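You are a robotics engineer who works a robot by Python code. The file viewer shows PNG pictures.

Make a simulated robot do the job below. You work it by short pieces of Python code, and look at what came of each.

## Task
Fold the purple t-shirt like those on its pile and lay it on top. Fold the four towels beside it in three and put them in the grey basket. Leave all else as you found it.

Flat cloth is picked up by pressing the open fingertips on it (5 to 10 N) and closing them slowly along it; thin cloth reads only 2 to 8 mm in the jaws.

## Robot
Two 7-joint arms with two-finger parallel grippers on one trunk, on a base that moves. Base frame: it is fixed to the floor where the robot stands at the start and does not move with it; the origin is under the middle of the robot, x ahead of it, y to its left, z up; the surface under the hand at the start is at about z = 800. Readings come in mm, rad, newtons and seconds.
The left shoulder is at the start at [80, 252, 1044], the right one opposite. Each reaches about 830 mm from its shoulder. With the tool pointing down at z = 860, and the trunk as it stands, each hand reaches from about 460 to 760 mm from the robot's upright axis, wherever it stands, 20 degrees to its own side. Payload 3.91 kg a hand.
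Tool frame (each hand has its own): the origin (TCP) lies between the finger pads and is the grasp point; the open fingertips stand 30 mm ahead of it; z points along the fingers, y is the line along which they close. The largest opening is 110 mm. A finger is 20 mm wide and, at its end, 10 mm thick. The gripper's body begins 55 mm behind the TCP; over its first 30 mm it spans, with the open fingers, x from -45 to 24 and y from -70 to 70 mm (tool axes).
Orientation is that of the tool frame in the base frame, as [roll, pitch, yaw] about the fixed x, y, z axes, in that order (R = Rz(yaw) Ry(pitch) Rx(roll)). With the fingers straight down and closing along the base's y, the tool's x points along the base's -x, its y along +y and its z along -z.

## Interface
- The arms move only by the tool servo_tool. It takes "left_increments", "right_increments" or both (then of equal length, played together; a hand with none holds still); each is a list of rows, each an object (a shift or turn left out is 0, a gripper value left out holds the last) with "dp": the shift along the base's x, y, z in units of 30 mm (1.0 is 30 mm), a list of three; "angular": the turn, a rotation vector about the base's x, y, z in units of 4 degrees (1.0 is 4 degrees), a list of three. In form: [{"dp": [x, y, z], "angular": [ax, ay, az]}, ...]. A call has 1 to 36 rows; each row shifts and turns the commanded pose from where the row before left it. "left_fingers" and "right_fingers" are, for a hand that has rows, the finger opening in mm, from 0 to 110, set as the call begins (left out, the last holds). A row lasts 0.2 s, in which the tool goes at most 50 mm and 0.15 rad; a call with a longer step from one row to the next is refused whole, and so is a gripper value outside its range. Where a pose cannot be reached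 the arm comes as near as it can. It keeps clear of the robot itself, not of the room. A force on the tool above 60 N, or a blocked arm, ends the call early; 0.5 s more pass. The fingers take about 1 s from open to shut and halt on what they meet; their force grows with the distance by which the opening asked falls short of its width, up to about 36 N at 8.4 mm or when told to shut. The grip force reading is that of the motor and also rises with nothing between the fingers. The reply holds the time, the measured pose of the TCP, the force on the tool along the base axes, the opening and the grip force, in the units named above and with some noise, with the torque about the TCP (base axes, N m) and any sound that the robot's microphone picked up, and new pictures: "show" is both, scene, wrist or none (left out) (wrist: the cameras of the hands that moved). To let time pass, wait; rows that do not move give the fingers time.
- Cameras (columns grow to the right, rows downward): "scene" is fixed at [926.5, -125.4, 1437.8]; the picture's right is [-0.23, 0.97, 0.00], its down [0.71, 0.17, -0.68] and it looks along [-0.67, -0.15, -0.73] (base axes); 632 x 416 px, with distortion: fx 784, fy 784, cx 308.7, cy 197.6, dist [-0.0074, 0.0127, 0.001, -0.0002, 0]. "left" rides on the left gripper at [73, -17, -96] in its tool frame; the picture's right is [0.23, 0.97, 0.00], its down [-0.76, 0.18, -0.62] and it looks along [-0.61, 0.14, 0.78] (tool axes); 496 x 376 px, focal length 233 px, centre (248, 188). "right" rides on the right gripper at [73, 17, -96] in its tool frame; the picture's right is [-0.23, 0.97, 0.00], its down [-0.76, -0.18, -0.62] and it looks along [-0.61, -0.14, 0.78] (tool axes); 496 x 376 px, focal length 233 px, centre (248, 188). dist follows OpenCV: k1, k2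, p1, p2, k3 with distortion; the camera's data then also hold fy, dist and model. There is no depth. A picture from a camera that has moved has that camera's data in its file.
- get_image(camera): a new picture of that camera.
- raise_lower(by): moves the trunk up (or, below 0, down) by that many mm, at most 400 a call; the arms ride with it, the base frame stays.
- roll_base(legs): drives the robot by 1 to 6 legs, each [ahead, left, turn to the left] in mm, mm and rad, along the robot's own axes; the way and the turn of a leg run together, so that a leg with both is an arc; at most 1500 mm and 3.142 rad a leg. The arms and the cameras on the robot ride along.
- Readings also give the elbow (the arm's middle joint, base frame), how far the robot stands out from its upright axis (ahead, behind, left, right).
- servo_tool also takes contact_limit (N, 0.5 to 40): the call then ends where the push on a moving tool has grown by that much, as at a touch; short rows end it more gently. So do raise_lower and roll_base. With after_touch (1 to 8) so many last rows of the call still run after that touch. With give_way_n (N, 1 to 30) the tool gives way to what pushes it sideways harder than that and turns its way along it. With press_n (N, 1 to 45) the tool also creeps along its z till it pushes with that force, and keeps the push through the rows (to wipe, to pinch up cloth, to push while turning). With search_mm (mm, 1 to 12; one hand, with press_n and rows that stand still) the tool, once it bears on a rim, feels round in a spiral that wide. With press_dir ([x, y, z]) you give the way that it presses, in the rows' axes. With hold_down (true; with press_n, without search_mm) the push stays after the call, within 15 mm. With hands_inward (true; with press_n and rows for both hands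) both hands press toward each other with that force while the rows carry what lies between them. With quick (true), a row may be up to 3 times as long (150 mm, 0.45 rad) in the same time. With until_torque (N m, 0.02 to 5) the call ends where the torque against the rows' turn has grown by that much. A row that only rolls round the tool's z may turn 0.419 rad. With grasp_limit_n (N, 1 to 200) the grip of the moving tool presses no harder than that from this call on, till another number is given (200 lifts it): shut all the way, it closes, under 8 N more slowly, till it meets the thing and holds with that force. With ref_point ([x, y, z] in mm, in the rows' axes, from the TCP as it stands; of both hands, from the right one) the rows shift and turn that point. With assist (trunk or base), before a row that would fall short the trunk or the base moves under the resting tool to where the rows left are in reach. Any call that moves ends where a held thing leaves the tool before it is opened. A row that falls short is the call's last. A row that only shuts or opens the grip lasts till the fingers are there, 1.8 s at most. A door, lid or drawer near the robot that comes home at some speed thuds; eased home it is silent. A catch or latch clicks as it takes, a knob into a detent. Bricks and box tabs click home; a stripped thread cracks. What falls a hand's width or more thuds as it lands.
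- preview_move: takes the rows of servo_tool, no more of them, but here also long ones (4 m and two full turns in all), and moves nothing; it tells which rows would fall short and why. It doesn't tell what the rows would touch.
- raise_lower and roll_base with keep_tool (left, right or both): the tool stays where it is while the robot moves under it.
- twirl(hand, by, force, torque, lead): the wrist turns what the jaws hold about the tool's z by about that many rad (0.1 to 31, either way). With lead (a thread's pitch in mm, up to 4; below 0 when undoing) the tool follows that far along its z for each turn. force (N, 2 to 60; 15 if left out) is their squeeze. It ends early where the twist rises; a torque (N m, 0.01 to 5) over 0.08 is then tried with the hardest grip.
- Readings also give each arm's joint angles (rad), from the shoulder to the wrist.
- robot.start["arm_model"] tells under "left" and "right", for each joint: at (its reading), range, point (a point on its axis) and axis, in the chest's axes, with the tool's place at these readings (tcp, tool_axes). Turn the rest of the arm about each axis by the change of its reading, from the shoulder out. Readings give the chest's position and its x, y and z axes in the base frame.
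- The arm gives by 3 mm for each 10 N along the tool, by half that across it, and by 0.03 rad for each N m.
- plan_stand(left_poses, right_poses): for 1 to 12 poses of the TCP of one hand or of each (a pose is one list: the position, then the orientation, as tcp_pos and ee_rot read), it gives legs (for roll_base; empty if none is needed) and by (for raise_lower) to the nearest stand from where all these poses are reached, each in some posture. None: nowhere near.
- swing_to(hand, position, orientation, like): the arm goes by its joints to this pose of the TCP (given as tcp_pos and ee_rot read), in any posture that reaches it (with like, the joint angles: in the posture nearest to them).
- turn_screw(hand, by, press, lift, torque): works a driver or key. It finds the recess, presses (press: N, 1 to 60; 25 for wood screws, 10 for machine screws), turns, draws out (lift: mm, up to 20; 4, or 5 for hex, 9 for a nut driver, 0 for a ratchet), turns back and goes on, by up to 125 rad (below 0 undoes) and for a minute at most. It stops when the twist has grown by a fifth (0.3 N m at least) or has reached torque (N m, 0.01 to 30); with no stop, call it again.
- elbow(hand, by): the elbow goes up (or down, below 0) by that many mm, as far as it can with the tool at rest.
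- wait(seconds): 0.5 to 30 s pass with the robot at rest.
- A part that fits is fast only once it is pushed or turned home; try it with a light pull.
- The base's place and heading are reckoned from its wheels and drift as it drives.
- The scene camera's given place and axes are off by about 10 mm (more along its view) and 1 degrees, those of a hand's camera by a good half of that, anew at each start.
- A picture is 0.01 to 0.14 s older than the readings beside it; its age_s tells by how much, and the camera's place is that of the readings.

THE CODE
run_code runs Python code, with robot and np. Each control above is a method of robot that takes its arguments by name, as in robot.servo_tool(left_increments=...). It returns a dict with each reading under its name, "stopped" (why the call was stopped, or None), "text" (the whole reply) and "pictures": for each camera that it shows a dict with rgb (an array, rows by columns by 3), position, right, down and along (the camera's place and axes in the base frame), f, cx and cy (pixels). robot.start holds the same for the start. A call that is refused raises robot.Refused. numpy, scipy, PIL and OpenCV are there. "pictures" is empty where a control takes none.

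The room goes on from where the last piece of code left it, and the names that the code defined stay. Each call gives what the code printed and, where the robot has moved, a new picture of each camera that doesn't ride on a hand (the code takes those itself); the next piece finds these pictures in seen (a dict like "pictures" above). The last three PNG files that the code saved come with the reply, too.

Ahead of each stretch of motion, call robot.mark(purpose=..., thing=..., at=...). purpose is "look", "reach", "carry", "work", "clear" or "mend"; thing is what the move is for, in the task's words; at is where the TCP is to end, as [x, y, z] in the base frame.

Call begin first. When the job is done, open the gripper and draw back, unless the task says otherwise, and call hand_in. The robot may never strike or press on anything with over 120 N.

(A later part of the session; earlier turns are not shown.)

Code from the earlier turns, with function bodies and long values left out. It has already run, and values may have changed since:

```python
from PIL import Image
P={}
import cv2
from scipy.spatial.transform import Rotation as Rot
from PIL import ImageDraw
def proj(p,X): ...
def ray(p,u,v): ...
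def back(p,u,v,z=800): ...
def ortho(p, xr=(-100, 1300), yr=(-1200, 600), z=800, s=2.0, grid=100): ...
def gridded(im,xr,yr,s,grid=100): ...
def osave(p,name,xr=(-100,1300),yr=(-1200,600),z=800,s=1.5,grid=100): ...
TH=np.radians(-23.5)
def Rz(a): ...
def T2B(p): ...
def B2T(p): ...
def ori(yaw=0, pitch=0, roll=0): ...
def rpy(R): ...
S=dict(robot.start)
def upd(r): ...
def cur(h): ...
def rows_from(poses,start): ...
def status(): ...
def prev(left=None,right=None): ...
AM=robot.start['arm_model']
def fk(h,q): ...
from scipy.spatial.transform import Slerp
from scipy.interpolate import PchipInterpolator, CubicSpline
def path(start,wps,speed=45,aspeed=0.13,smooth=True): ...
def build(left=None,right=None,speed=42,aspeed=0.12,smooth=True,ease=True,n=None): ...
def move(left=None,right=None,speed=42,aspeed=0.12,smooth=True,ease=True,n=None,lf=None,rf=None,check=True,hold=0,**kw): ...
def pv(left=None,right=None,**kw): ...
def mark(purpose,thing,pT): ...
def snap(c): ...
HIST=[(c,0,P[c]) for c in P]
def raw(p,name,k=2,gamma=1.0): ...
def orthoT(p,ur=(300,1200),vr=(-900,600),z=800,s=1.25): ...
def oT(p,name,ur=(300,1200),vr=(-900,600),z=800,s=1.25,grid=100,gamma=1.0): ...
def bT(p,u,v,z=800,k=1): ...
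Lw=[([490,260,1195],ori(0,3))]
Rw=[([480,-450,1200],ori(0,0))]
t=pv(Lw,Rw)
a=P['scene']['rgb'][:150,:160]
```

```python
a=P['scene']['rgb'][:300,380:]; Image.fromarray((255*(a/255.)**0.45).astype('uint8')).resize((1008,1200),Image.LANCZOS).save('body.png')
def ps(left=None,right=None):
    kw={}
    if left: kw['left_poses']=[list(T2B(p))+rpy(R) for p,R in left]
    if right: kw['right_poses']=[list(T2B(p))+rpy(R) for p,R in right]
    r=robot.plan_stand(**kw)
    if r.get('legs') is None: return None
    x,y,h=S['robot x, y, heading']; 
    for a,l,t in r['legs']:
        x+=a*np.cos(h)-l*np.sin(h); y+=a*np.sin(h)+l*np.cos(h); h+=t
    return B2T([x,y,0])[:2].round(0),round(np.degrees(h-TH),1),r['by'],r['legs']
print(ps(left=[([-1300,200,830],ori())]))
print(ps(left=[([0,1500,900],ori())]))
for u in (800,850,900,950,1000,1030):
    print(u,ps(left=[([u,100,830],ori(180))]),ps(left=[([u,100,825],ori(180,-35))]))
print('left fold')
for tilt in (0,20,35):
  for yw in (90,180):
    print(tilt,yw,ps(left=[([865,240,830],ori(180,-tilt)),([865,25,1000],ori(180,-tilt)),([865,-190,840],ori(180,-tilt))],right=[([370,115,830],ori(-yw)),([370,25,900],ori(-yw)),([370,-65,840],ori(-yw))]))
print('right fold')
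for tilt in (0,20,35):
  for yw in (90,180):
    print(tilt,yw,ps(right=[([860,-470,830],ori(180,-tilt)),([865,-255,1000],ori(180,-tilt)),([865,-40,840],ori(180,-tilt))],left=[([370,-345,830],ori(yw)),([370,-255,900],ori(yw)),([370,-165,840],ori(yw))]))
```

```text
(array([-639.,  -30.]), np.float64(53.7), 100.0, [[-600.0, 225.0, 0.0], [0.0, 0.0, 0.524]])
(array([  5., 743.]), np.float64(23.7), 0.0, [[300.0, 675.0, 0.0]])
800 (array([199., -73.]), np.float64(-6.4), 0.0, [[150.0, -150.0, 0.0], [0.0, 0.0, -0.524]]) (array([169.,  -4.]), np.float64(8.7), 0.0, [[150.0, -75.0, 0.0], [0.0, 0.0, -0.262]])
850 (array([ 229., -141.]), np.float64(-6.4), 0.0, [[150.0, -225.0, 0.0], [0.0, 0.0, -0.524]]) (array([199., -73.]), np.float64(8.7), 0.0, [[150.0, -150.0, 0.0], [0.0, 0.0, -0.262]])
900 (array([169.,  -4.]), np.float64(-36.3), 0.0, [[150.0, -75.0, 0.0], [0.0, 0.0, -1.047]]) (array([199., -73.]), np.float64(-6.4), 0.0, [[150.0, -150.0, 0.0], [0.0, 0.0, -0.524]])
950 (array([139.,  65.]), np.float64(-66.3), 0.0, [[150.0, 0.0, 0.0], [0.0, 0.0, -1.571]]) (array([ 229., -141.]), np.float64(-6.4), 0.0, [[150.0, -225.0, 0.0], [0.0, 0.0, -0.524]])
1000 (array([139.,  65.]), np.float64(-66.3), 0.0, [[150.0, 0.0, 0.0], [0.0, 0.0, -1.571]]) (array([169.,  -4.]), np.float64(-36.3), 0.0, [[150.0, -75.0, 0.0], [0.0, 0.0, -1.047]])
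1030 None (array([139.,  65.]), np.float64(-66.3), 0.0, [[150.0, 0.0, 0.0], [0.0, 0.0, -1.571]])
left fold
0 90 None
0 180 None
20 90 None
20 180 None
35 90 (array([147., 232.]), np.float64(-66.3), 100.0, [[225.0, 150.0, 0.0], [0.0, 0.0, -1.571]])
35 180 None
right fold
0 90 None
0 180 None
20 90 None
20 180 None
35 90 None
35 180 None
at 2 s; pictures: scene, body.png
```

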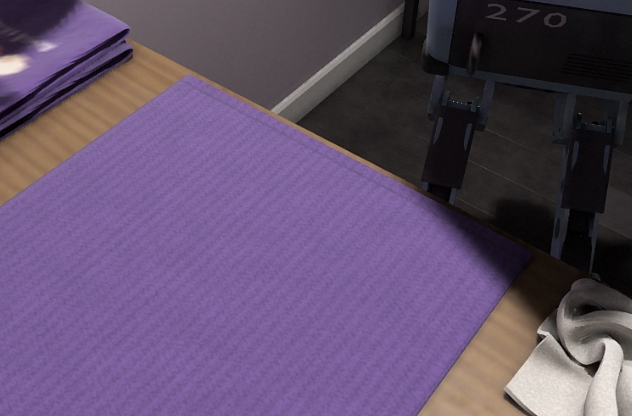

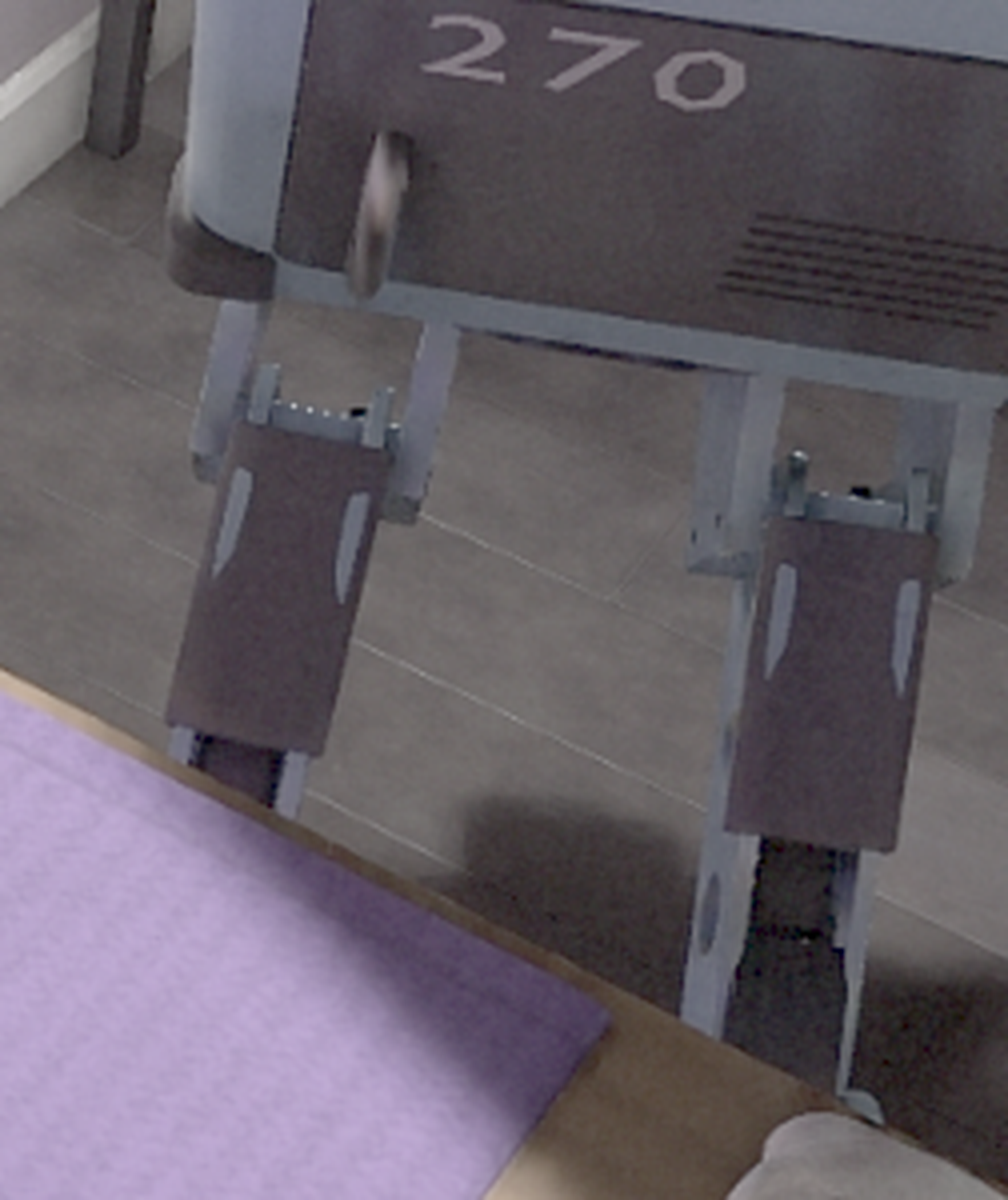

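```python
import time
t0=time.time()
def oriG(tilt_dir,tilt,cam):
    # fingers lean by tilt toward table azimuth tilt_dir (deg); cam=+1: camera on the leading (upper) side, -1: trailing (lower) side
    return ori(tilt_dir+180,-tilt) if cam>0 else ori(tilt_dir,tilt)
for un in (370,430):
  for td in (0,20,40):
    for nd,nt in ((0,0),(180,20)):
        No=ori(90) if nt==0 else oriG(nd,nt,1)
        Fo=oriG(td,35,1)
        print('R',un,td,nd,nt,ps(right=[([860,-470,825],Fo),([865,-255,1000],Fo),([865,-40,835],Fo)],left=[([un,-345,830],No),([un,-255,900],No),([un,-165,840],No)]),round(time.time()-t0,1))
```

```text
R 370 0 0 0 None 0.2
R 370 0 180 20 None 0.4
R 370 20 0 0 (array([ 152., -339.]), np.float64(38.7), 100.0, [[0.0, -375.0, 0.0], [0.0, 0.0, 0.262]]) 0.7
R 370 20 180 20 None 0.9
R 370 40 0 0 (array([ 152., -339.]), np.float64(38.7), 100.0, [[0.0, -375.0, 0.0], [0.0, 0.0, 0.262]]) 1.1
R 370 40 180 20 None 1.4
R 430 0 0 0 None 1.6
R 430 0 180 20 None 1.7
R 430 20 0 0 (array([ 220., -309.]), np.float64(23.7), 100.0, [[75.0, -375.0, 0.0]]) 1.9
R 430 20 180 20 (array([ 220., -309.]), np.float64(23.7), 100.0, [[75.0, -375.0, 0.0]]) 2.1
R 430 40 0 0 (array([ 220., -309.]), np.float64(23.7), 100.0, [[75.0, -375.0, 0.0]]) 2.3
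R 430 40 180 20 (array([ 220., -309.]), np.float64(23.7), 100.0, [[75.0, -375.0, 0.0]]) 2.5
at 2 s; pictures: scene
```

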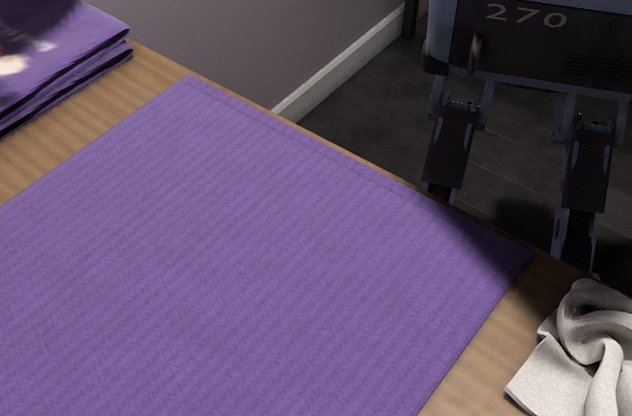

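```python
Fo=lambda a: oriG(a,35,1)
for un in (365,):
  for yw in (-90,-135,180,0,-45):
    No=ori(yw)
    print('L',un,yw,ps(left=[([850,225,825],Fo(15)),([850,25,1000],Fo(-10)),([850,-175,835],Fo(-30))],right=[([un,110,830],No),([un,25,900],No),([un,-60,840],No)]))
    No=ori(-yw)
    print('R',un,yw,ps(right=[([845,-455,825],Fo(-15)),([845,-255,1000],Fo(10)),([845,-55,835],Fo(30))],left=[([un,-340,830],No),([un,-255,900],No),([un,-170,840],No)]))
mark('reach','t-shirt',[490,260,1295])
upd(robot.raise_lower(by=100)); status(); print(S['chest position'],S['chest axes'])
for c in('left','right','scene'): snap(c)
oT(P['left'],'oL.png',vr=(-400,900),s=1.1); oT(P['right'],'oR.png',ur=(250,1150),vr=(-1000,200),s=1.1)
```

```text
L 365 -90 (array([147., 232.]), np.float64(-66.3), 100.0, [[225.0, 150.0, 0.0], [0.0, 0.0, -1.571]])
R 365 -90 (array([ 152., -339.]), np.float64(38.7), 100.0, [[0.0, -375.0, 0.0], [0.0, 0.0, 0.262]])
L 365 -135 (array([147., 232.]), np.float64(-66.3), 100.0, [[225.0, 150.0, 0.0], [0.0, 0.0, -1.571]])
R 365 -135 (array([ 152., -339.]), np.float64(38.7), 100.0, [[0.0, -375.0, 0.0], [0.0, 0.0, 0.262]])
L 365 180 (array([147., 232.]), np.float64(-66.3), 100.0, [[225.0, 150.0, 0.0], [0.0, 0.0, -1.571]])
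R 365 180 (array([ 152., -339.]), np.float64(38.7), 100.0, [[0.0, -375.0, 0.0], [0.0, 0.0, 0.262]])
L 365 0 (array([147., 232.]), np.float64(-66.3), 100.0, [[225.0, 150.0, 0.0], [0.0, 0.0, -1.571]])
R 365 0 (array([ 152., -339.]), np.float64(38.7), 100.0, [[0.0, -375.0, 0.0], [0.0, 0.0, 0.262]])
L 365 -45 (array([147., 232.]), np.float64(-66.3), 100.0, [[225.0, 150.0, 0.0], [0.0, 0.0, -1.571]])
R 365 -45 (array([ 152., -339.]), np.float64(38.7), 100.0, [[0.0, -375.0, 0.0], [0.0, 0.0, 0.262]])
t 3.9 stopped None base [3.0, 3.7, 0.003] trunk [-406.0, 109.0] out [600.0, 290.0, 310.0, 670.0]
left T [ 491.   260.8 1293.4] F [-0.2  0.4  0. ] w 110.0 g 0.1 q [2.625, -0.017, -1.513, 0.656, -1.227, 2.007, -2.773] elb [ 222.  332. 1330.]
right T [ 480.9 -449.4 1298.4] F [0.1 0.4 0.1] w 110.0 g 0.0 q [0.881, 2.253, -0.122, 1.382, -0.984, 2.007, -2.981] elb [ 209. -469. 1343.]
[44.8, 0.0, 1151.4] [[0.8967, 0.0001, -0.4426], [-0.0001, 1.0, 0.0], [0.4426, 0.0, 0.8967]]
at 4 s; pictures: scene, oL.png, oR.png
```

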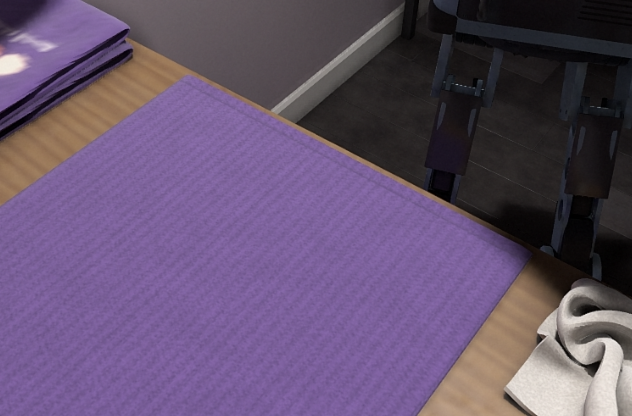

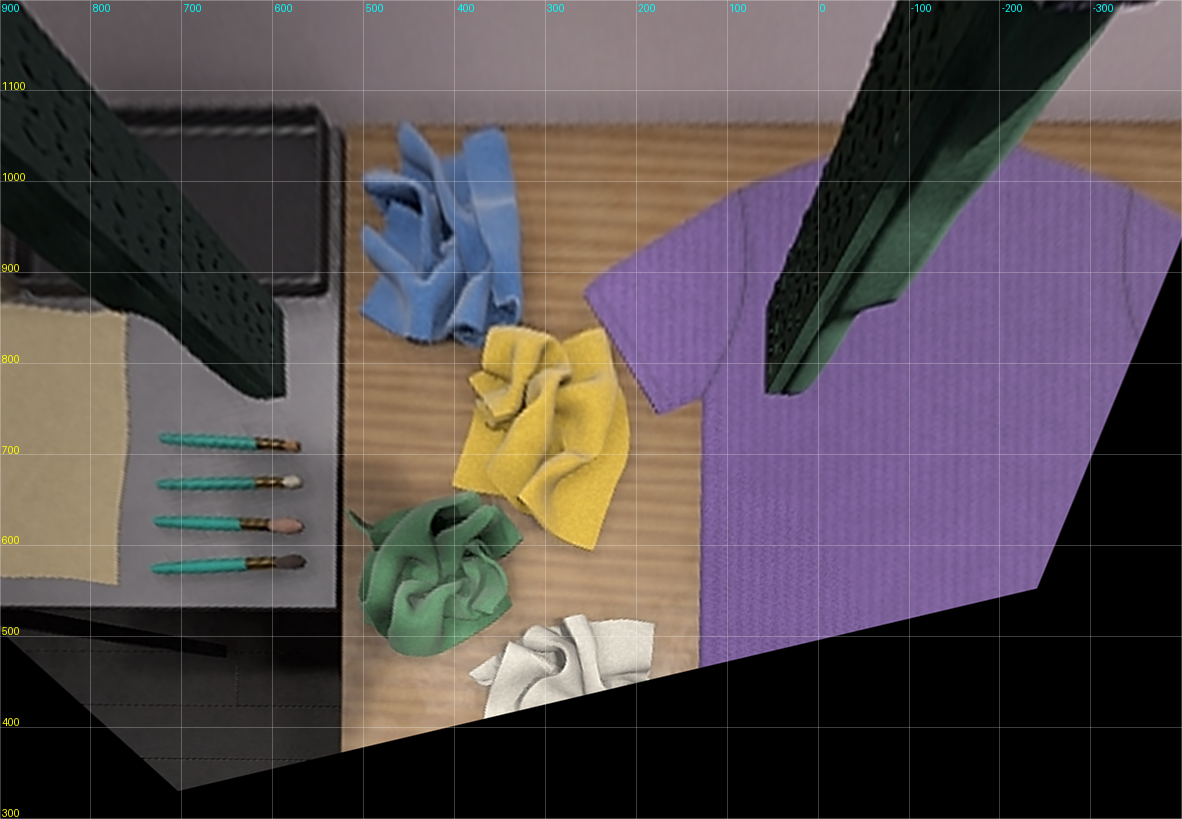

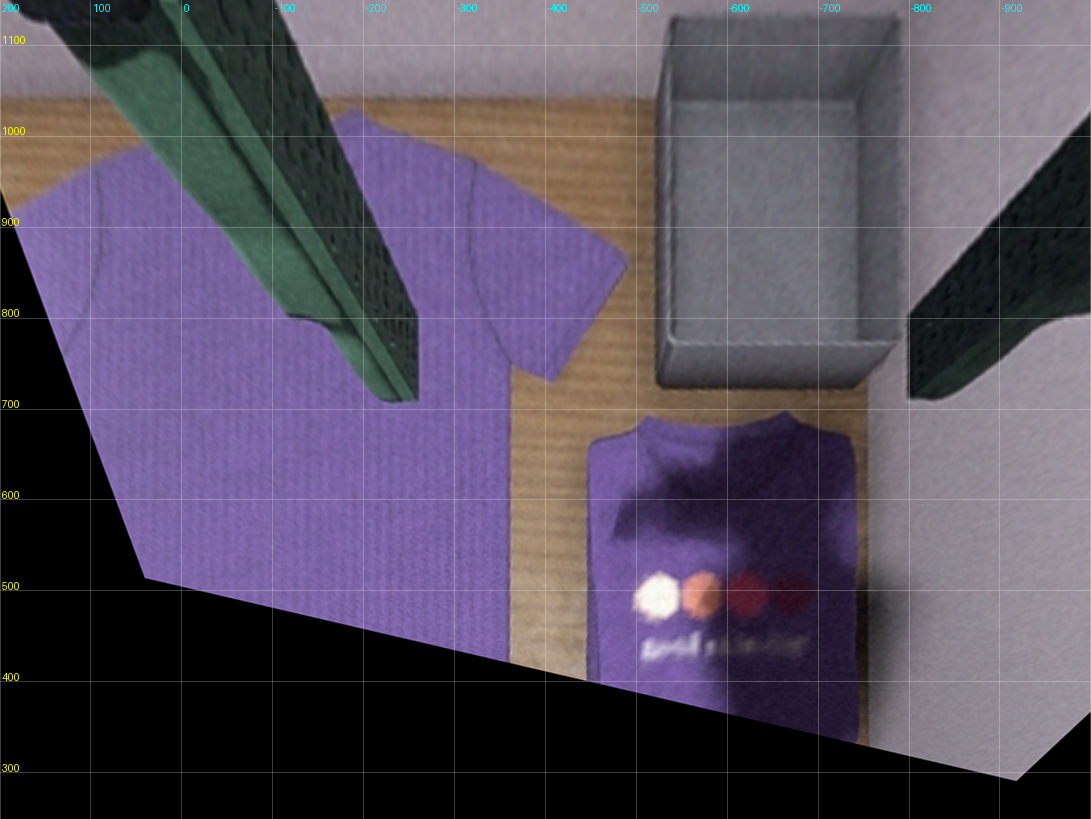

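```python
from scipy.optimize import least_squares
from scipy import ndimage as ndi
CAL={c:np.zeros(6) for c in('scene','left','right')}
def corr(p,c,x=None):
    x=CAL[c] if x is None else x
    A=np.stack([p['right'],p['down'],p['along']],1); U_,_,Vt=np.linalg.svd(A); A=U_@Vt
    B=A@Rot.from_rotvec(np.radians(x[3:])).as_matrix()
    q=dict(p); q['position']=p['position']+A@x[:3]; q['right'],q['down'],q['along']=B.T; return q
def rays(p,uv):
    uv=np.asarray(uv,float)
    if 'dist' in p:
        K=np.array([[p['f'],0,p['cx']],[0,p['fy'],p['cy']],[0,0,1]])
        xy=cv2.undistortPoints(uv.reshape(-1,1,2),K,np.array(p['dist'])).reshape(-1,2)
    else: xy=(uv-[p['cx'],p['cy']])/p['f']
    return p['along']+xy[:,:1]*p['right']+xy[:,1:]*p['down']
def backT(p,uv,z=800):
    d=rays(p,uv); t=(z-p['position'][2])/d[:,2]
    return (p['position']+t[:,None]*d)@Rz(-TH).T
poly0=np.array([[340,132],[755,132],[740,178],[872,258],[982,88],[1030,-35],[1030,-195],[982,-320],[868,-490],[735,-408],[752,-362],[340,-362]],float)
def segd(X,a,b):
    t=((X-a)@(b-a))/((b-a)@(b-a)); n=np.array([-(b-a)[1],(b-a)[0]]); n/=np.linalg.norm(n)
    return t,(X-a)@n
OBS=[]
views=[HIST[i] for i in range(len(HIST))]
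for c,t,p in views:
    a=cv2.GaussianBlur(p['rgb'].astype('float32'),(0,0),0.6)+1
    s=(a[...,2]-a[...,1])/a.sum(2)
    for ei in (0,1,2,3,7,8,9,10,11):
        A,B=poly0[ei],poly0[(ei+1)%12]; L=np.linalg.norm(B-A); n=np.array([-(B-A)[1],(B-A)[0]])/L  # outward
        pts=[]
        for tt in np.arange(18,L-17,6):
            X=A+(B-A)*tt/L+np.arange(-22,22.1,0.5)[:,None]*n
            u,v,d=proj(p,np.c_[X,np.full(len(X),801)]@Rz(TH).T)
            if u.min()<2 or v.min()<2 or u.max()>a.shape[1]-3 or v.max()>a.shape[0]-3: continue
            col=np.stack([ndi.map_coordinates(a[...,k],[v,u],order=1) for k in range(3)],1)
            sv=(col[:,2]-col[:,1])/col.sum(1); i0,i1=sv[:6].mean(),sv[-6:].mean()
            if ei==11: 
                i1=sv.min()
                if not(i0>0.08 and i1<-0.03): continue
            elif not(i0>0.08 and i1<-0.04 and col[-6:,0].mean()>1.15*col[-6:,1].mean()): continue
            k=np.argmax(sv<(i0+i1)/2)
            if col[min(k+8,len(col)-1),0]<1.1*col[min(k+8,len(col)-1),1]: continue
            pts.append([u[k],v[k]])
        if len(pts)>=3: OBS.append((c,t,p,ei,np.array(pts)))
print([(c,t,ei,len(q)) for c,t,p,ei,q in OBS])
def unpack(x): return {'scene':x[:6],'left':x[6:12],'right':x[12:18]},x[18],x[19:].reshape(12,2)
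def res(x):
    C,z,poly=unpack(x); r=[]
    for c,t,p,ei,uv in OBS:
        q=corr(p,c,C[c]); X=backT(q,uv,z)[:,:2]
        r.append(segd(X,poly[ei],poly[(ei+1)%12])[1]/1.5*min(1,np.sqrt(6/len(uv))))
    r+= [C['scene']/[7,7,12,.7,.7,.7],C['left']/[3,3,5,.45,.45,.45],C['right']/[3,3,5,.45,.45,.45],[(z-802)/4],(poly-poly0).ravel()/60]
    return np.concatenate(r)
x0=np.r_[np.zeros(18),802,poly0.ravel()]
o=least_squares(res,x0,loss='soft_l1'); C,z,poly=unpack(o.x)
print({k:v.round(2) for k,v in C.items()},z); print(poly.round(0))
for c,t,p,ei,uv in OBS:
    d=segd(backT(corr(p,c,C[c]),uv,z)[:,:2],poly[ei],poly[(ei+1)%12])[1]; print(c,t,ei,d.mean().round(1),d.std().round(1),end=' | ')
```

```text
[('scene', 0, 0, 34), ('scene', 0, 10, 41), ('scene', 0, 11, 77), ('left', 0, 0, 64), ('left', 0, 1, 3), ('right', 0, 0, 5), ('right', 0, 9, 3), ('right', 0, 10, 45), ('left', 2.1, 0, 45), ('left', 2.1, 1, 3), ('left', 2.1, 2, 20), ('left', 2.1, 3, 28), ('right', 2.1, 3, 4), ('right', 2.1, 7, 29), ('right', 2.1, 8, 21), ('right', 2.1, 9, 3), ('right', 2.1, 10, 43), ('scene', 2.1, 0, 34), ('scene', 2.1, 10, 43), ('scene', 2.1, 11, 77), ('left', 3.9, 0, 44), ('left', 3.9, 1, 3), ('left', 3.9, 2, 20), ('left', 3.9, 3, 28), ('right', 3.9, 3, 15), ('right', 3.9, 7, 29), ('right', 3.9, 8, 21), ('right', 3.9, 9, 3), ('right', 3.9, 10, 42), ('scene', 3.9, 0, 34), ('scene', 3.9, 10, 43), ('scene', 3.9, 11, 77)]
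{'scene': array([ 2.27,  1.29, -4.35,  0.15,  0.37, -0.24]), 'left': array([ 0.39,  0.47, -6.56, -0.  ,  0.54,  0.97]), 'right': array([-0.13, -2.16,  0.24, -0.15, -0.11,  0.84])} 801.7411522844357
[[ 336.  143.]
 [ 755.  137.]
 [ 735.  185.]
 [ 879.  272.]
 [ 987.   91.]
 [1030.  -35.]
 [1030. -195.]
 [ 982. -320.]
 [ 867. -499.]
 [ 729. -409.]
 [ 749. -362.]
 [ 331. -355.]]
scene 0 0 0.1 0.2 | scene 0 10 0.1 0.4 | scene 0 11 0.1 0.4 | left 0 0 0.1 0.3 | left 0 1 0.2 0.4 | right 0 0 0.1 0.2 | right 0 9 -0.4 0.2 | right 0 10 -0.2 0.5 | left 2.1 0 0.1 0.2 | left 2.1 1 -0.0 0.2 | left 2.1 2 0.2 0.6 | left 2.1 3 0.0 0.4 | right 2.1 3 -0.7 0.5 | right 2.1 7 -0.1 0.4 | right 2.1 8 0.1 0.2 | right 2.1 9 0.2 0.2 | right 2.1 10 0.4 0.2 | scene 2.1 0 -0.0 0.2 | scene 2.1 10 -0.1 0.2 | scene 2.1 11 0.0 0.4 | left 3.9 0 -0.2 0.2 | left 3.9 1 -0.2 0.2 | left 3.9 2 -0.2 0.6 | left 3.9 3 -0.0 0.5 | right 3.9 3 0.4 0.5 | right 3.9 7 0.1 0.3 | right 3.9 8 -0.1 0.2 | right 3.9 9 0.2 0.2 | right 3.9 10 -0.2 0.2 | scene 3.9 0 -0.1 0.2 | scene 3.9 10 -0.0 0.2 | scene 3.9 11 -0.1 0.4 |
at 4 s; pictures: none, as the robot has not moved
```

```python
for k in C: CAL[k]=C[k].copy()
ims=[]
for h in('left','right'):
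    p0,R=cur(h); 
    for sy in(-1,1):
        pts=np.array([[10,55*sy,30],[-10,55*sy,30],[10,65*sy,30],[10,55*sy,0],[-10,55*sy,0]])@R.T+p0
        u,v,_=proj(P[h],pts); u2,v2,_=proj(corr(P[h],h),pts)
        cu,cv_=int(u[:2].mean()),int(v[:2].mean())
        crop=P[h]['rgb'][cv_-30:cv_+30,cu-30:cu+30]; I=Image.fromarray((255*(crop/255.)**0.55).astype('uint8')).resize((480,480),Image.BICUBIC); D=ImageDraw.Draw(I)
        for a,b,col in [(u,v,'red'),(u2,v2,'yellow')]:
            for x,y in zip(a,b):
                X=(x-cu+30.5)*8;Y=(y-cv_+30.5)*8; D.ellipse([X-3,Y-3,X+3,Y+3],fill=col)
        ims.append(np.array(I))
Image.fromarray(np.vstack([np.hstack(ims[:2]),np.hstack(ims[2:])])).save('tips.png')
oT(corr(P['right'],'right'),'oR.png',ur=(280,760),vr=(-800,-400),z=835,s=0.5,grid=50,gamma=0.7)
oT(corr(P['scene'],'scene'),'oS.png',ur=(250,850),vr=(-750,350),z=801,s=0.9,grid=50,gamma=0.7)
```

```text
at 4 s; pictures: tips.png, oR.png, oS.png
```

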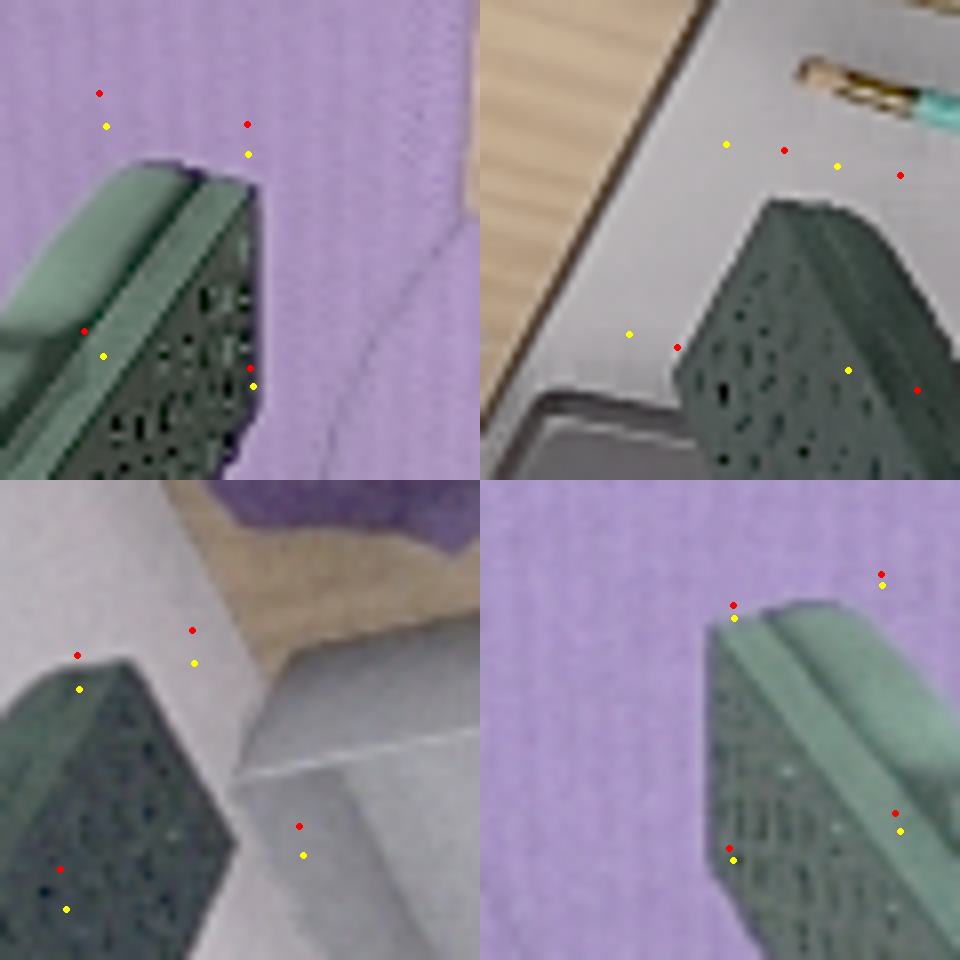

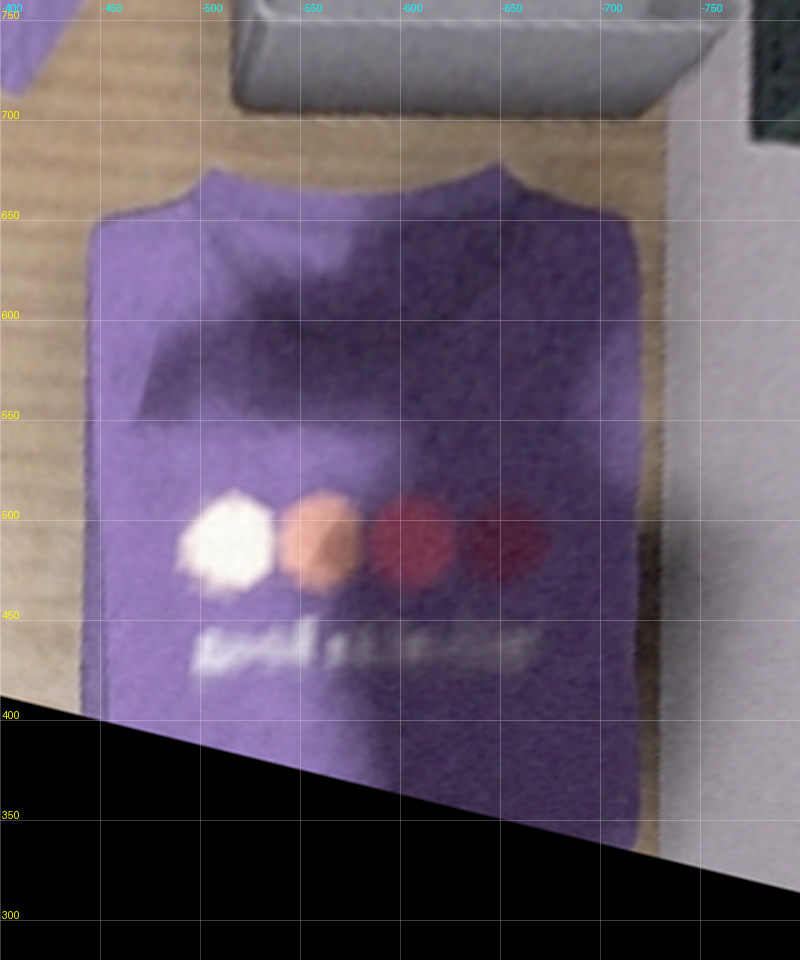

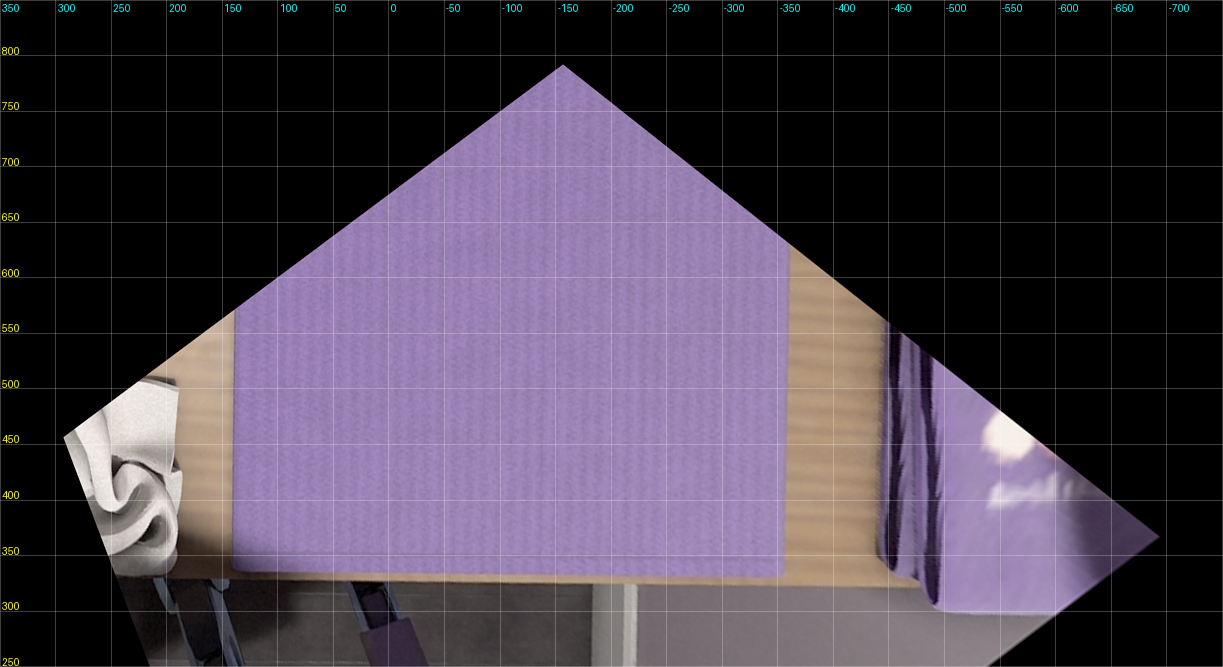

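```python
TIP={('left',-1):[(258,186),(262,410)],('left',1):[(292,202),(194,378)],('right',-1):[(131,180),(237,365)],('right',1):[(227,146),(227,382)]}
TO=[]
for h in('left','right'):
    p0,R=cur(h)
    for sy in(-1,1):
        pts=np.array([[10,55*sy,30],[-10,55*sy,30]])@R.T+p0
        u,v,_=proj(P[h],pts); cu,cv_=int(u.mean()),int(v.mean())
        for sx,(X,Y) in zip((1,-1),TIP[(h,sy)]): TO.append((h,P[h],p0,R,sx,sy,X/8+cu-30.5,Y/8+cv_-30.5))
def res2(x):
    r=[res(x[:-3])]; C,_,_=unpack(x[:-3]); g=x[-3:]
    for h,p,p0,R,sx,sy,u,v in TO:
        a,b,_=proj(corr(p,h,C[h]),p0+R@(g*[sx,sy,1])); r.append([(a-u)/0.7,(b-v)/0.7])
    r.append((g-[10,55,30])/[1,1,1.5]); return np.concatenate(r)
o2=least_squares(res2,np.r_[o.x,10,55,30],loss='soft_l1'); C,z,poly=unpack(o2.x[:-3])
print({k:v.round(2) for k,v in C.items()},z,o2.x[-3:]); print(poly.round(0)); print(o2.fun[-19:].round(1), o.cost,o2.cost)
for k in C: CAL[k]=C[k].copy()
def cam(c): return corr(P[c],c)
oT(cam('left'),'oL.png',vr=(-400,900),s=1.1); oT(cam('right'),'oR.png',ur=(250,1150),vr=(-1000,200),s=1.1)
print(bT(cam('scene'),130,29,z=840),bT(cam('scene'),133,54,z=802))
```

```text
{'scene': array([ 1.13,  1.69,  1.82, -0.01,  0.06, -0.73]), 'left': array([-2.45, -1.29, -4.7 ,  0.53,  0.8 ,  0.43]), 'right': array([ 3.07, -1.25,  1.66,  0.16,  0.1 ,  0.37])} 802.6669844168019 [ 9.53771478 55.93968742 29.5476779 ]
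[[ 341.  137.]
 [ 745.  136.]
 [ 730.  185.]
 [ 868.  271.]
 [ 980.   87.]
 [1030.  -35.]
 [1030. -195.]
 [ 974. -315.]
 [ 863. -492.]
 [ 727. -405.]
 [ 745. -357.]
 [ 343. -354.]]
[ 0.3  0.3 -0.2  0.1 -0.2 -0.9 -0.2 -0.2 -0.   0.8  0.3  1.1  0.1 -0.3
  0.  -0.7 -0.5  0.9 -0.3] 10.261559693065005 19.054189573354307
[ 354.11583669 -439.90007501  840.        ] [ 356.98186868 -439.7027764   802.        ]
at 4 s; pictures: oL.png, oR.png
```

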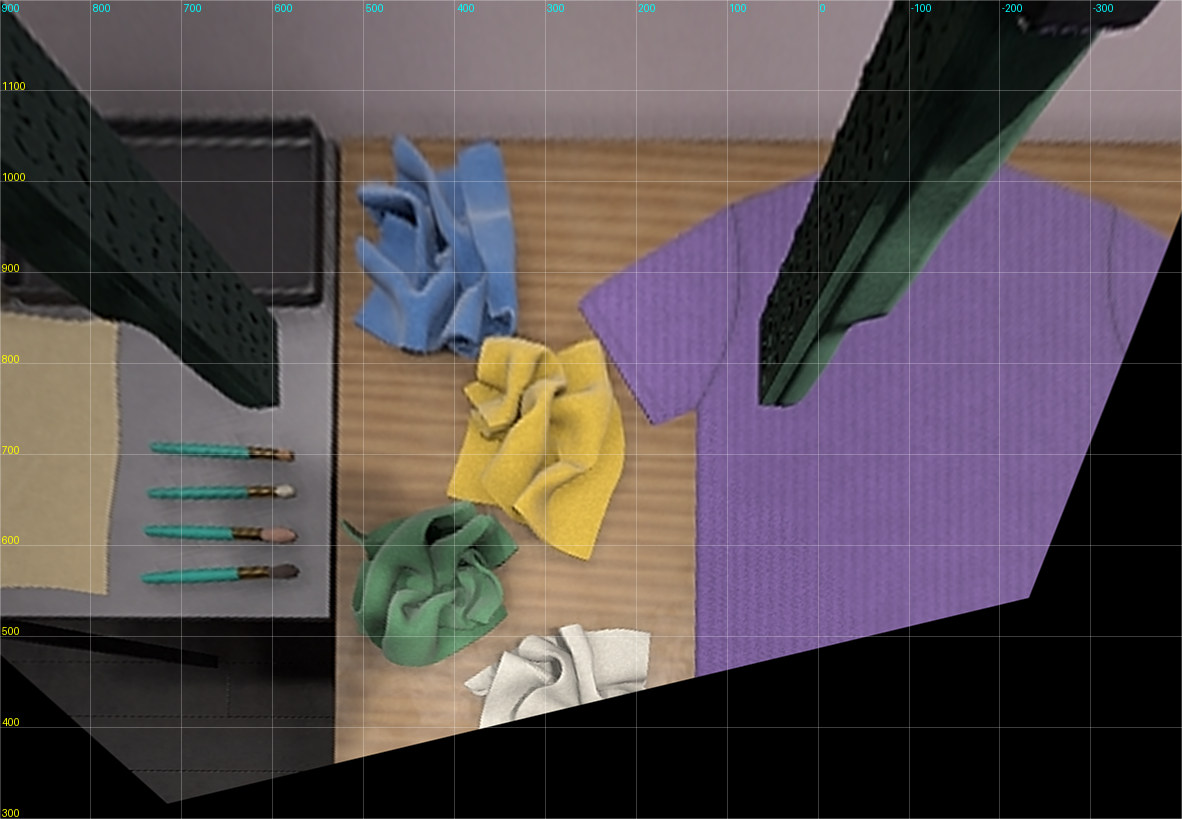

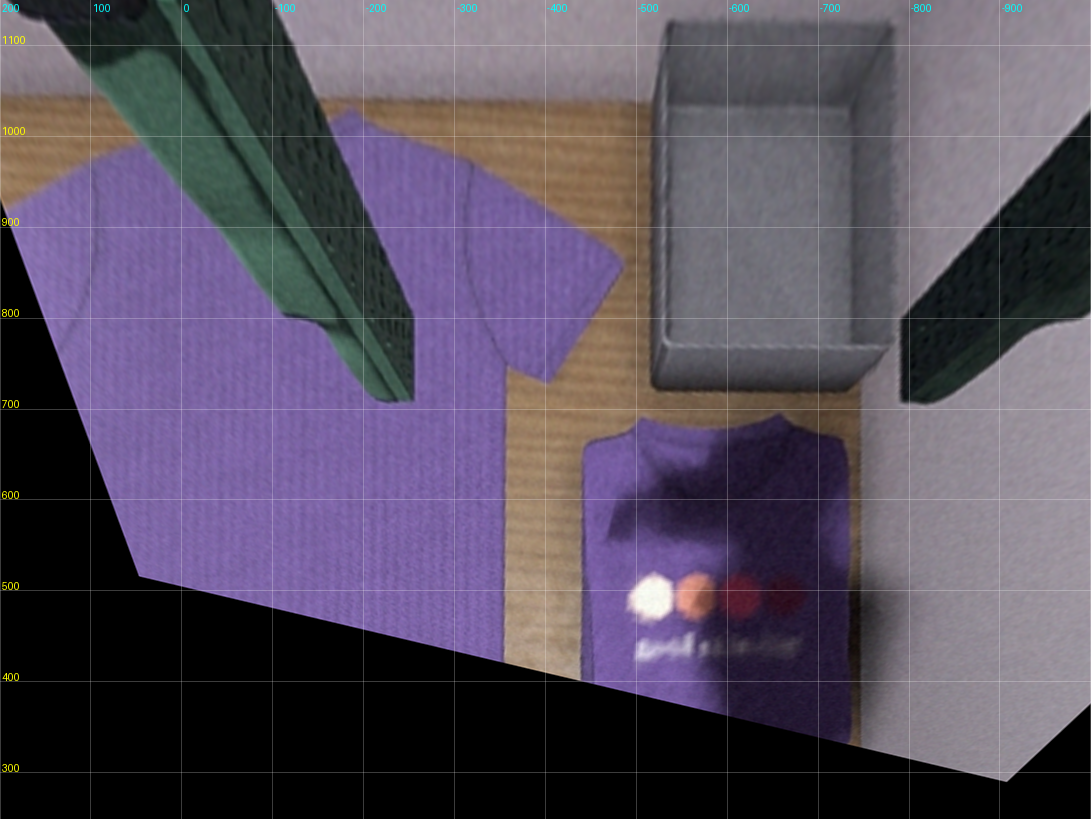

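```python
def standT():
    x,y,h=S['robot x, y, heading']; p=B2T([x,y,0]); return p[0],p[1],np.degrees(h-TH)
def remap(poses,st):
    # poses in table frame as seen from stand st -> equivalent table-frame poses for the present stand
    u,v,h=standT(); Rr=Rz(np.radians(h-st[2]))
    return [(Rr@(np.asarray(p,float)-[st[0],st[1],0])+[u,v,0],Rr@R) for p,R in poses]
def okat(st,left=None,right=None):
    r=ps(left=remap(left,st) if left else None,right=remap(right,st) if right else None)
    return r is not None and len(r[3])==0 and abs(r[2])<1
def tipP(tip,R): return (np.asarray(tip,float)-B2T(R[:,2]*30),R)
def leftfold(t0=30,t1=35,a0=25,a1=-30):
    far=[tipP([842,225,803],oriG(a0,t0,1)),tipP([842,32,970],oriG(0,t0,1)),tipP([842,-161,815],oriG(a1,t1,1))]
    near=[tipP([368,112,803],ori(180)),tipP([368,32,865],ori(180)),tipP([368,-48,815],ori(180))]
    return far,near
far,near=leftfold()
for hd in(-35,-45,-55,-65):
    print('heading',hd)
    for u in(110,130,150,170):
        print(u,[(v,int(okat((u,v,hd),left=far)),int(okat((u,v,hd),right=near))) for v in(50,100,150,200,250,300)])
```

```text
heading -35
110 [(50, 0, 0), (100, 0, 1), (150, 0, 1), (200, 0, 1), (250, 0, 1), (300, 0, 1)]
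130 [(50, 0, 0), (100, 0, 1), (150, 0, 1), (200, 0, 1), (250, 0, 1), (300, 0, 1)]
150 [(50, 0, 0), (100, 0, 1), (150, 0, 1), (200, 0, 1), (250, 0, 1), (300, 0, 1)]
170 [(50, 1, 0), (100, 0, 1), (150, 0, 1), (200, 0, 1), (250, 0, 1), (300, 0, 1)]
heading -45
110 [(50, 1, 0), (100, 0, 0), (150, 0, 1), (200, 0, 1), (250, 0, 1), (300, 0, 1)]
130 [(50, 1, 0), (100, 0, 0), (150, 0, 1), (200, 0, 1), (250, 0, 1), (300, 0, 1)]
150 [(50, 1, 0), (100, 1, 0), (150, 0, 1), (200, 0, 1), (250, 0, 1), (300, 0, 1)]
170 [(50, 1, 0), (100, 1, 0), (150, 0, 1), (200, 0, 1), (250, 0, 1), (300, 0, 1)]
heading -55
110 [(50, 1, 0), (100, 1, 0), (150, 0, 0), (200, 0, 1), (250, 0, 1), (300, 0, 1)]
130 [(50, 1, 0), (100, 1, 0), (150, 1, 0), (200, 0, 1), (250, 0, 1), (300, 0, 1)]
150 [(50, 1, 0), (100, 1, 0), (150, 1, 0), (200, 0, 1), (250, 0, 1), (300, 0, 1)]
170 [(50, 1, 0), (100, 1, 0), (150, 1, 0), (200, 0, 1), (250, 0, 1), (300, 0, 1)]
heading -65
110 [(50, 1, 0), (100, 1, 0), (150, 1, 0), (200, 0, 0), (250, 0, 0), (300, 0, 1)]
130 [(50, 1, 0), (100, 1, 0), (150, 1, 0), (200, 1, 0), (250, 0, 1), (300, 0, 1)]
150 [(50, 1, 0), (100, 1, 0), (150, 1, 0), (200, 1, 0), (250, 0, 1), (300, 0, 1)]
170 [(50, 1, 0), (100, 1, 0), (150, 1, 0), (200, 1, 1), (250, 0, 1), (300, 0, 1)]
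at 4 s; pictures: scene
```

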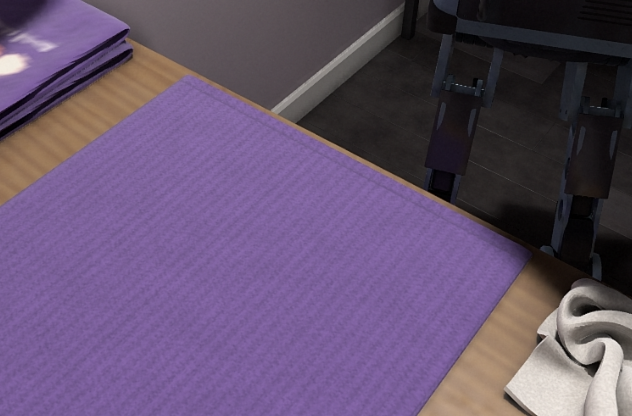

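```python
def leftfold(t0=30,t1=40,a0=20,a1=-30,nd=90,nt=25,nc=1):
    far=[tipP([842,225,803],oriG(a0,t0,1)),tipP([842,32,970],oriG(0,t0,1)),tipP([842,-161,815],oriG(a1,t1,1))]
    No=oriG(nd,nt,nc)
    near=[tipP([368,112,803],No),tipP([368,32,865],No),tipP([368,-48,815],No)]
    return far,near
vs=(-50,0,25,50,75,100,125,150)
print(vs)
for hd in(-30,-40,-50):
    print('heading',hd)
    for u in(130,160):
        far,_=leftfold()
        print(u,'far     ',[int(okat((u,v,hd),left=far)) for v in vs])
        for nd,nt,nc in[(90,25,1),(90,25,-1),(45,25,1),(90,35,1)]:
            _,near=leftfold(nd=nd,nt=nt,nc=nc)
            print(u,(nd,nt,nc),[int(okat((u,v,hd),right=near)) for v in vs])
```

```text
(-50, 0, 25, 50, 75, 100, 125, 150)
heading -30
130 far      [1, 1, 0, 0, 0, 0, 0, 0]
130 (90, 25, 1) [0, 1, 1, 1, 1, 1, 1, 1]
130 (90, 25, -1) [0, 1, 1, 1, 1, 1, 1, 1]
130 (45, 25, 1) [0, 0, 1, 1, 1, 1, 1, 1]
130 (90, 35, 1) [0, 1, 1, 1, 1, 1, 1, 1]
160 far      [1, 1, 1, 0, 0, 0, 0, 0]
160 (90, 25, 1) [0, 1, 1, 1, 1, 1, 1, 1]
160 (90, 25, -1) [0, 1, 1, 1, 1, 1, 1, 1]
160 (45, 25, 1) [0, 0, 0, 0, 1, 1, 0, 0]
160 (90, 35, 1) [0, 1, 1, 1, 1, 1, 1, 1]
heading -40
130 far      [1, 1, 1, 1, 1, 0, 0, 0]
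130 (90, 25, 1) [0, 0, 0, 1, 1, 1, 1, 1]
130 (90, 25, -1) [0, 0, 1, 1, 1, 1, 1, 1]
130 (45, 25, 1) [0, 0, 0, 0, 0, 1, 1, 1]
130 (90, 35, 1) [0, 1, 1, 1, 1, 1, 1, 1]
160 far      [1, 1, 1, 1, 1, 1, 0, 0]
160 (90, 25, 1) [0, 0, 0, 1, 1, 1, 1, 1]
160 (90, 25, -1) [0, 0, 1, 1, 1, 1, 1, 1]
160 (45, 25, 1) [0, 0, 0, 0, 0, 1, 1, 1]
160 (90, 35, 1) [0, 1, 1, 1, 1, 1, 1, 1]
heading -50
130 far      [1, 1, 1, 1, 1, 1, 1, 0]
130 (90, 25, 1) [0, 0, 0, 0, 1, 1, 1, 1]
130 (90, 25, -1) [0, 0, 0, 0, 1, 1, 1, 1]
130 (45, 25, 1) [0, 0, 0, 0, 0, 0, 0, 1]
130 (90, 35, 1) [0, 0, 0, 1, 1, 1, 1, 1]
160 far      [1, 1, 1, 1, 1, 1, 1, 1]
160 (90, 25, 1) [0, 0, 0, 1, 1, 1, 1, 1]
160 (90, 25, -1) [0, 0, 0, 1, 1, 1, 1, 1]
160 (45, 25, 1) [0, 0, 0, 0, 0, 0, 1, 1]
160 (90, 35, 1) [0, 0, 1, 1, 1, 1, 1, 1]
at 4 s; pictures: scene
```

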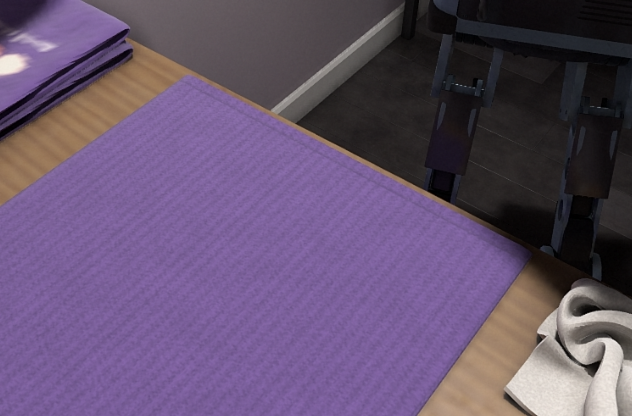

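```python
def legto(st):
    u,v,h=standT(); th=np.radians(st[2]-h); d=(Rz(-np.radians(h))@[st[0]-u,st[1]-v,0])[:2]
    V=np.eye(2) if abs(th)<1e-4 else np.array([[np.sin(th),-(1-np.cos(th))],[1-np.cos(th),np.sin(th)]])/th
    a,l=np.linalg.solve(V,d); return [float(a),float(l),float(th)]
def pvat(st,left=None,right=None):
    return prev(left=remap(left,st) if left else None,right=remap(right,st) if right else None)
def up(pose,dz): return (pose[0]+[0,0,dz],pose[1])
ST=(155,70,-40)
for nc in (1,-1):
    far,near=leftfold(nd=90,nt=28,nc=nc)
    # via poses to fix the sense of the wrist turn
    Lv=([640,60,1150],ori(90+0,0)); 
    Rv=([330,-250,1080],ori(-90 if nc==1 else -170,0))
    print(nc); pvat(ST,left=[Lv,up(far[0],100)]+far,right=[Rv,up(near[0],100)]+near)
print(legto(ST))
```

```text
1
right hand would fall short: row 2, 3, 4, 5 (row 2: joint 2 at its end (1 is at the shoulder); short by 333.0 mm and 0.419 rad; another posture of the arm reaches the last pose; with assist the robot looks for a place from which the rows are in reach)
-1
right hand would fall short: row 2, 3, 4, 5 (row 2: joint 2 at its end (1 is at the shoulder); short by 344.0 mm and 1.606 rad; another posture of the arm reaches the last pose; with assist the robot looks for a place from which the rows are in reach)
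[150.5031100875341, 91.19862658286624, -1.1112840750163993]
at 4 s; pictures: scene
```

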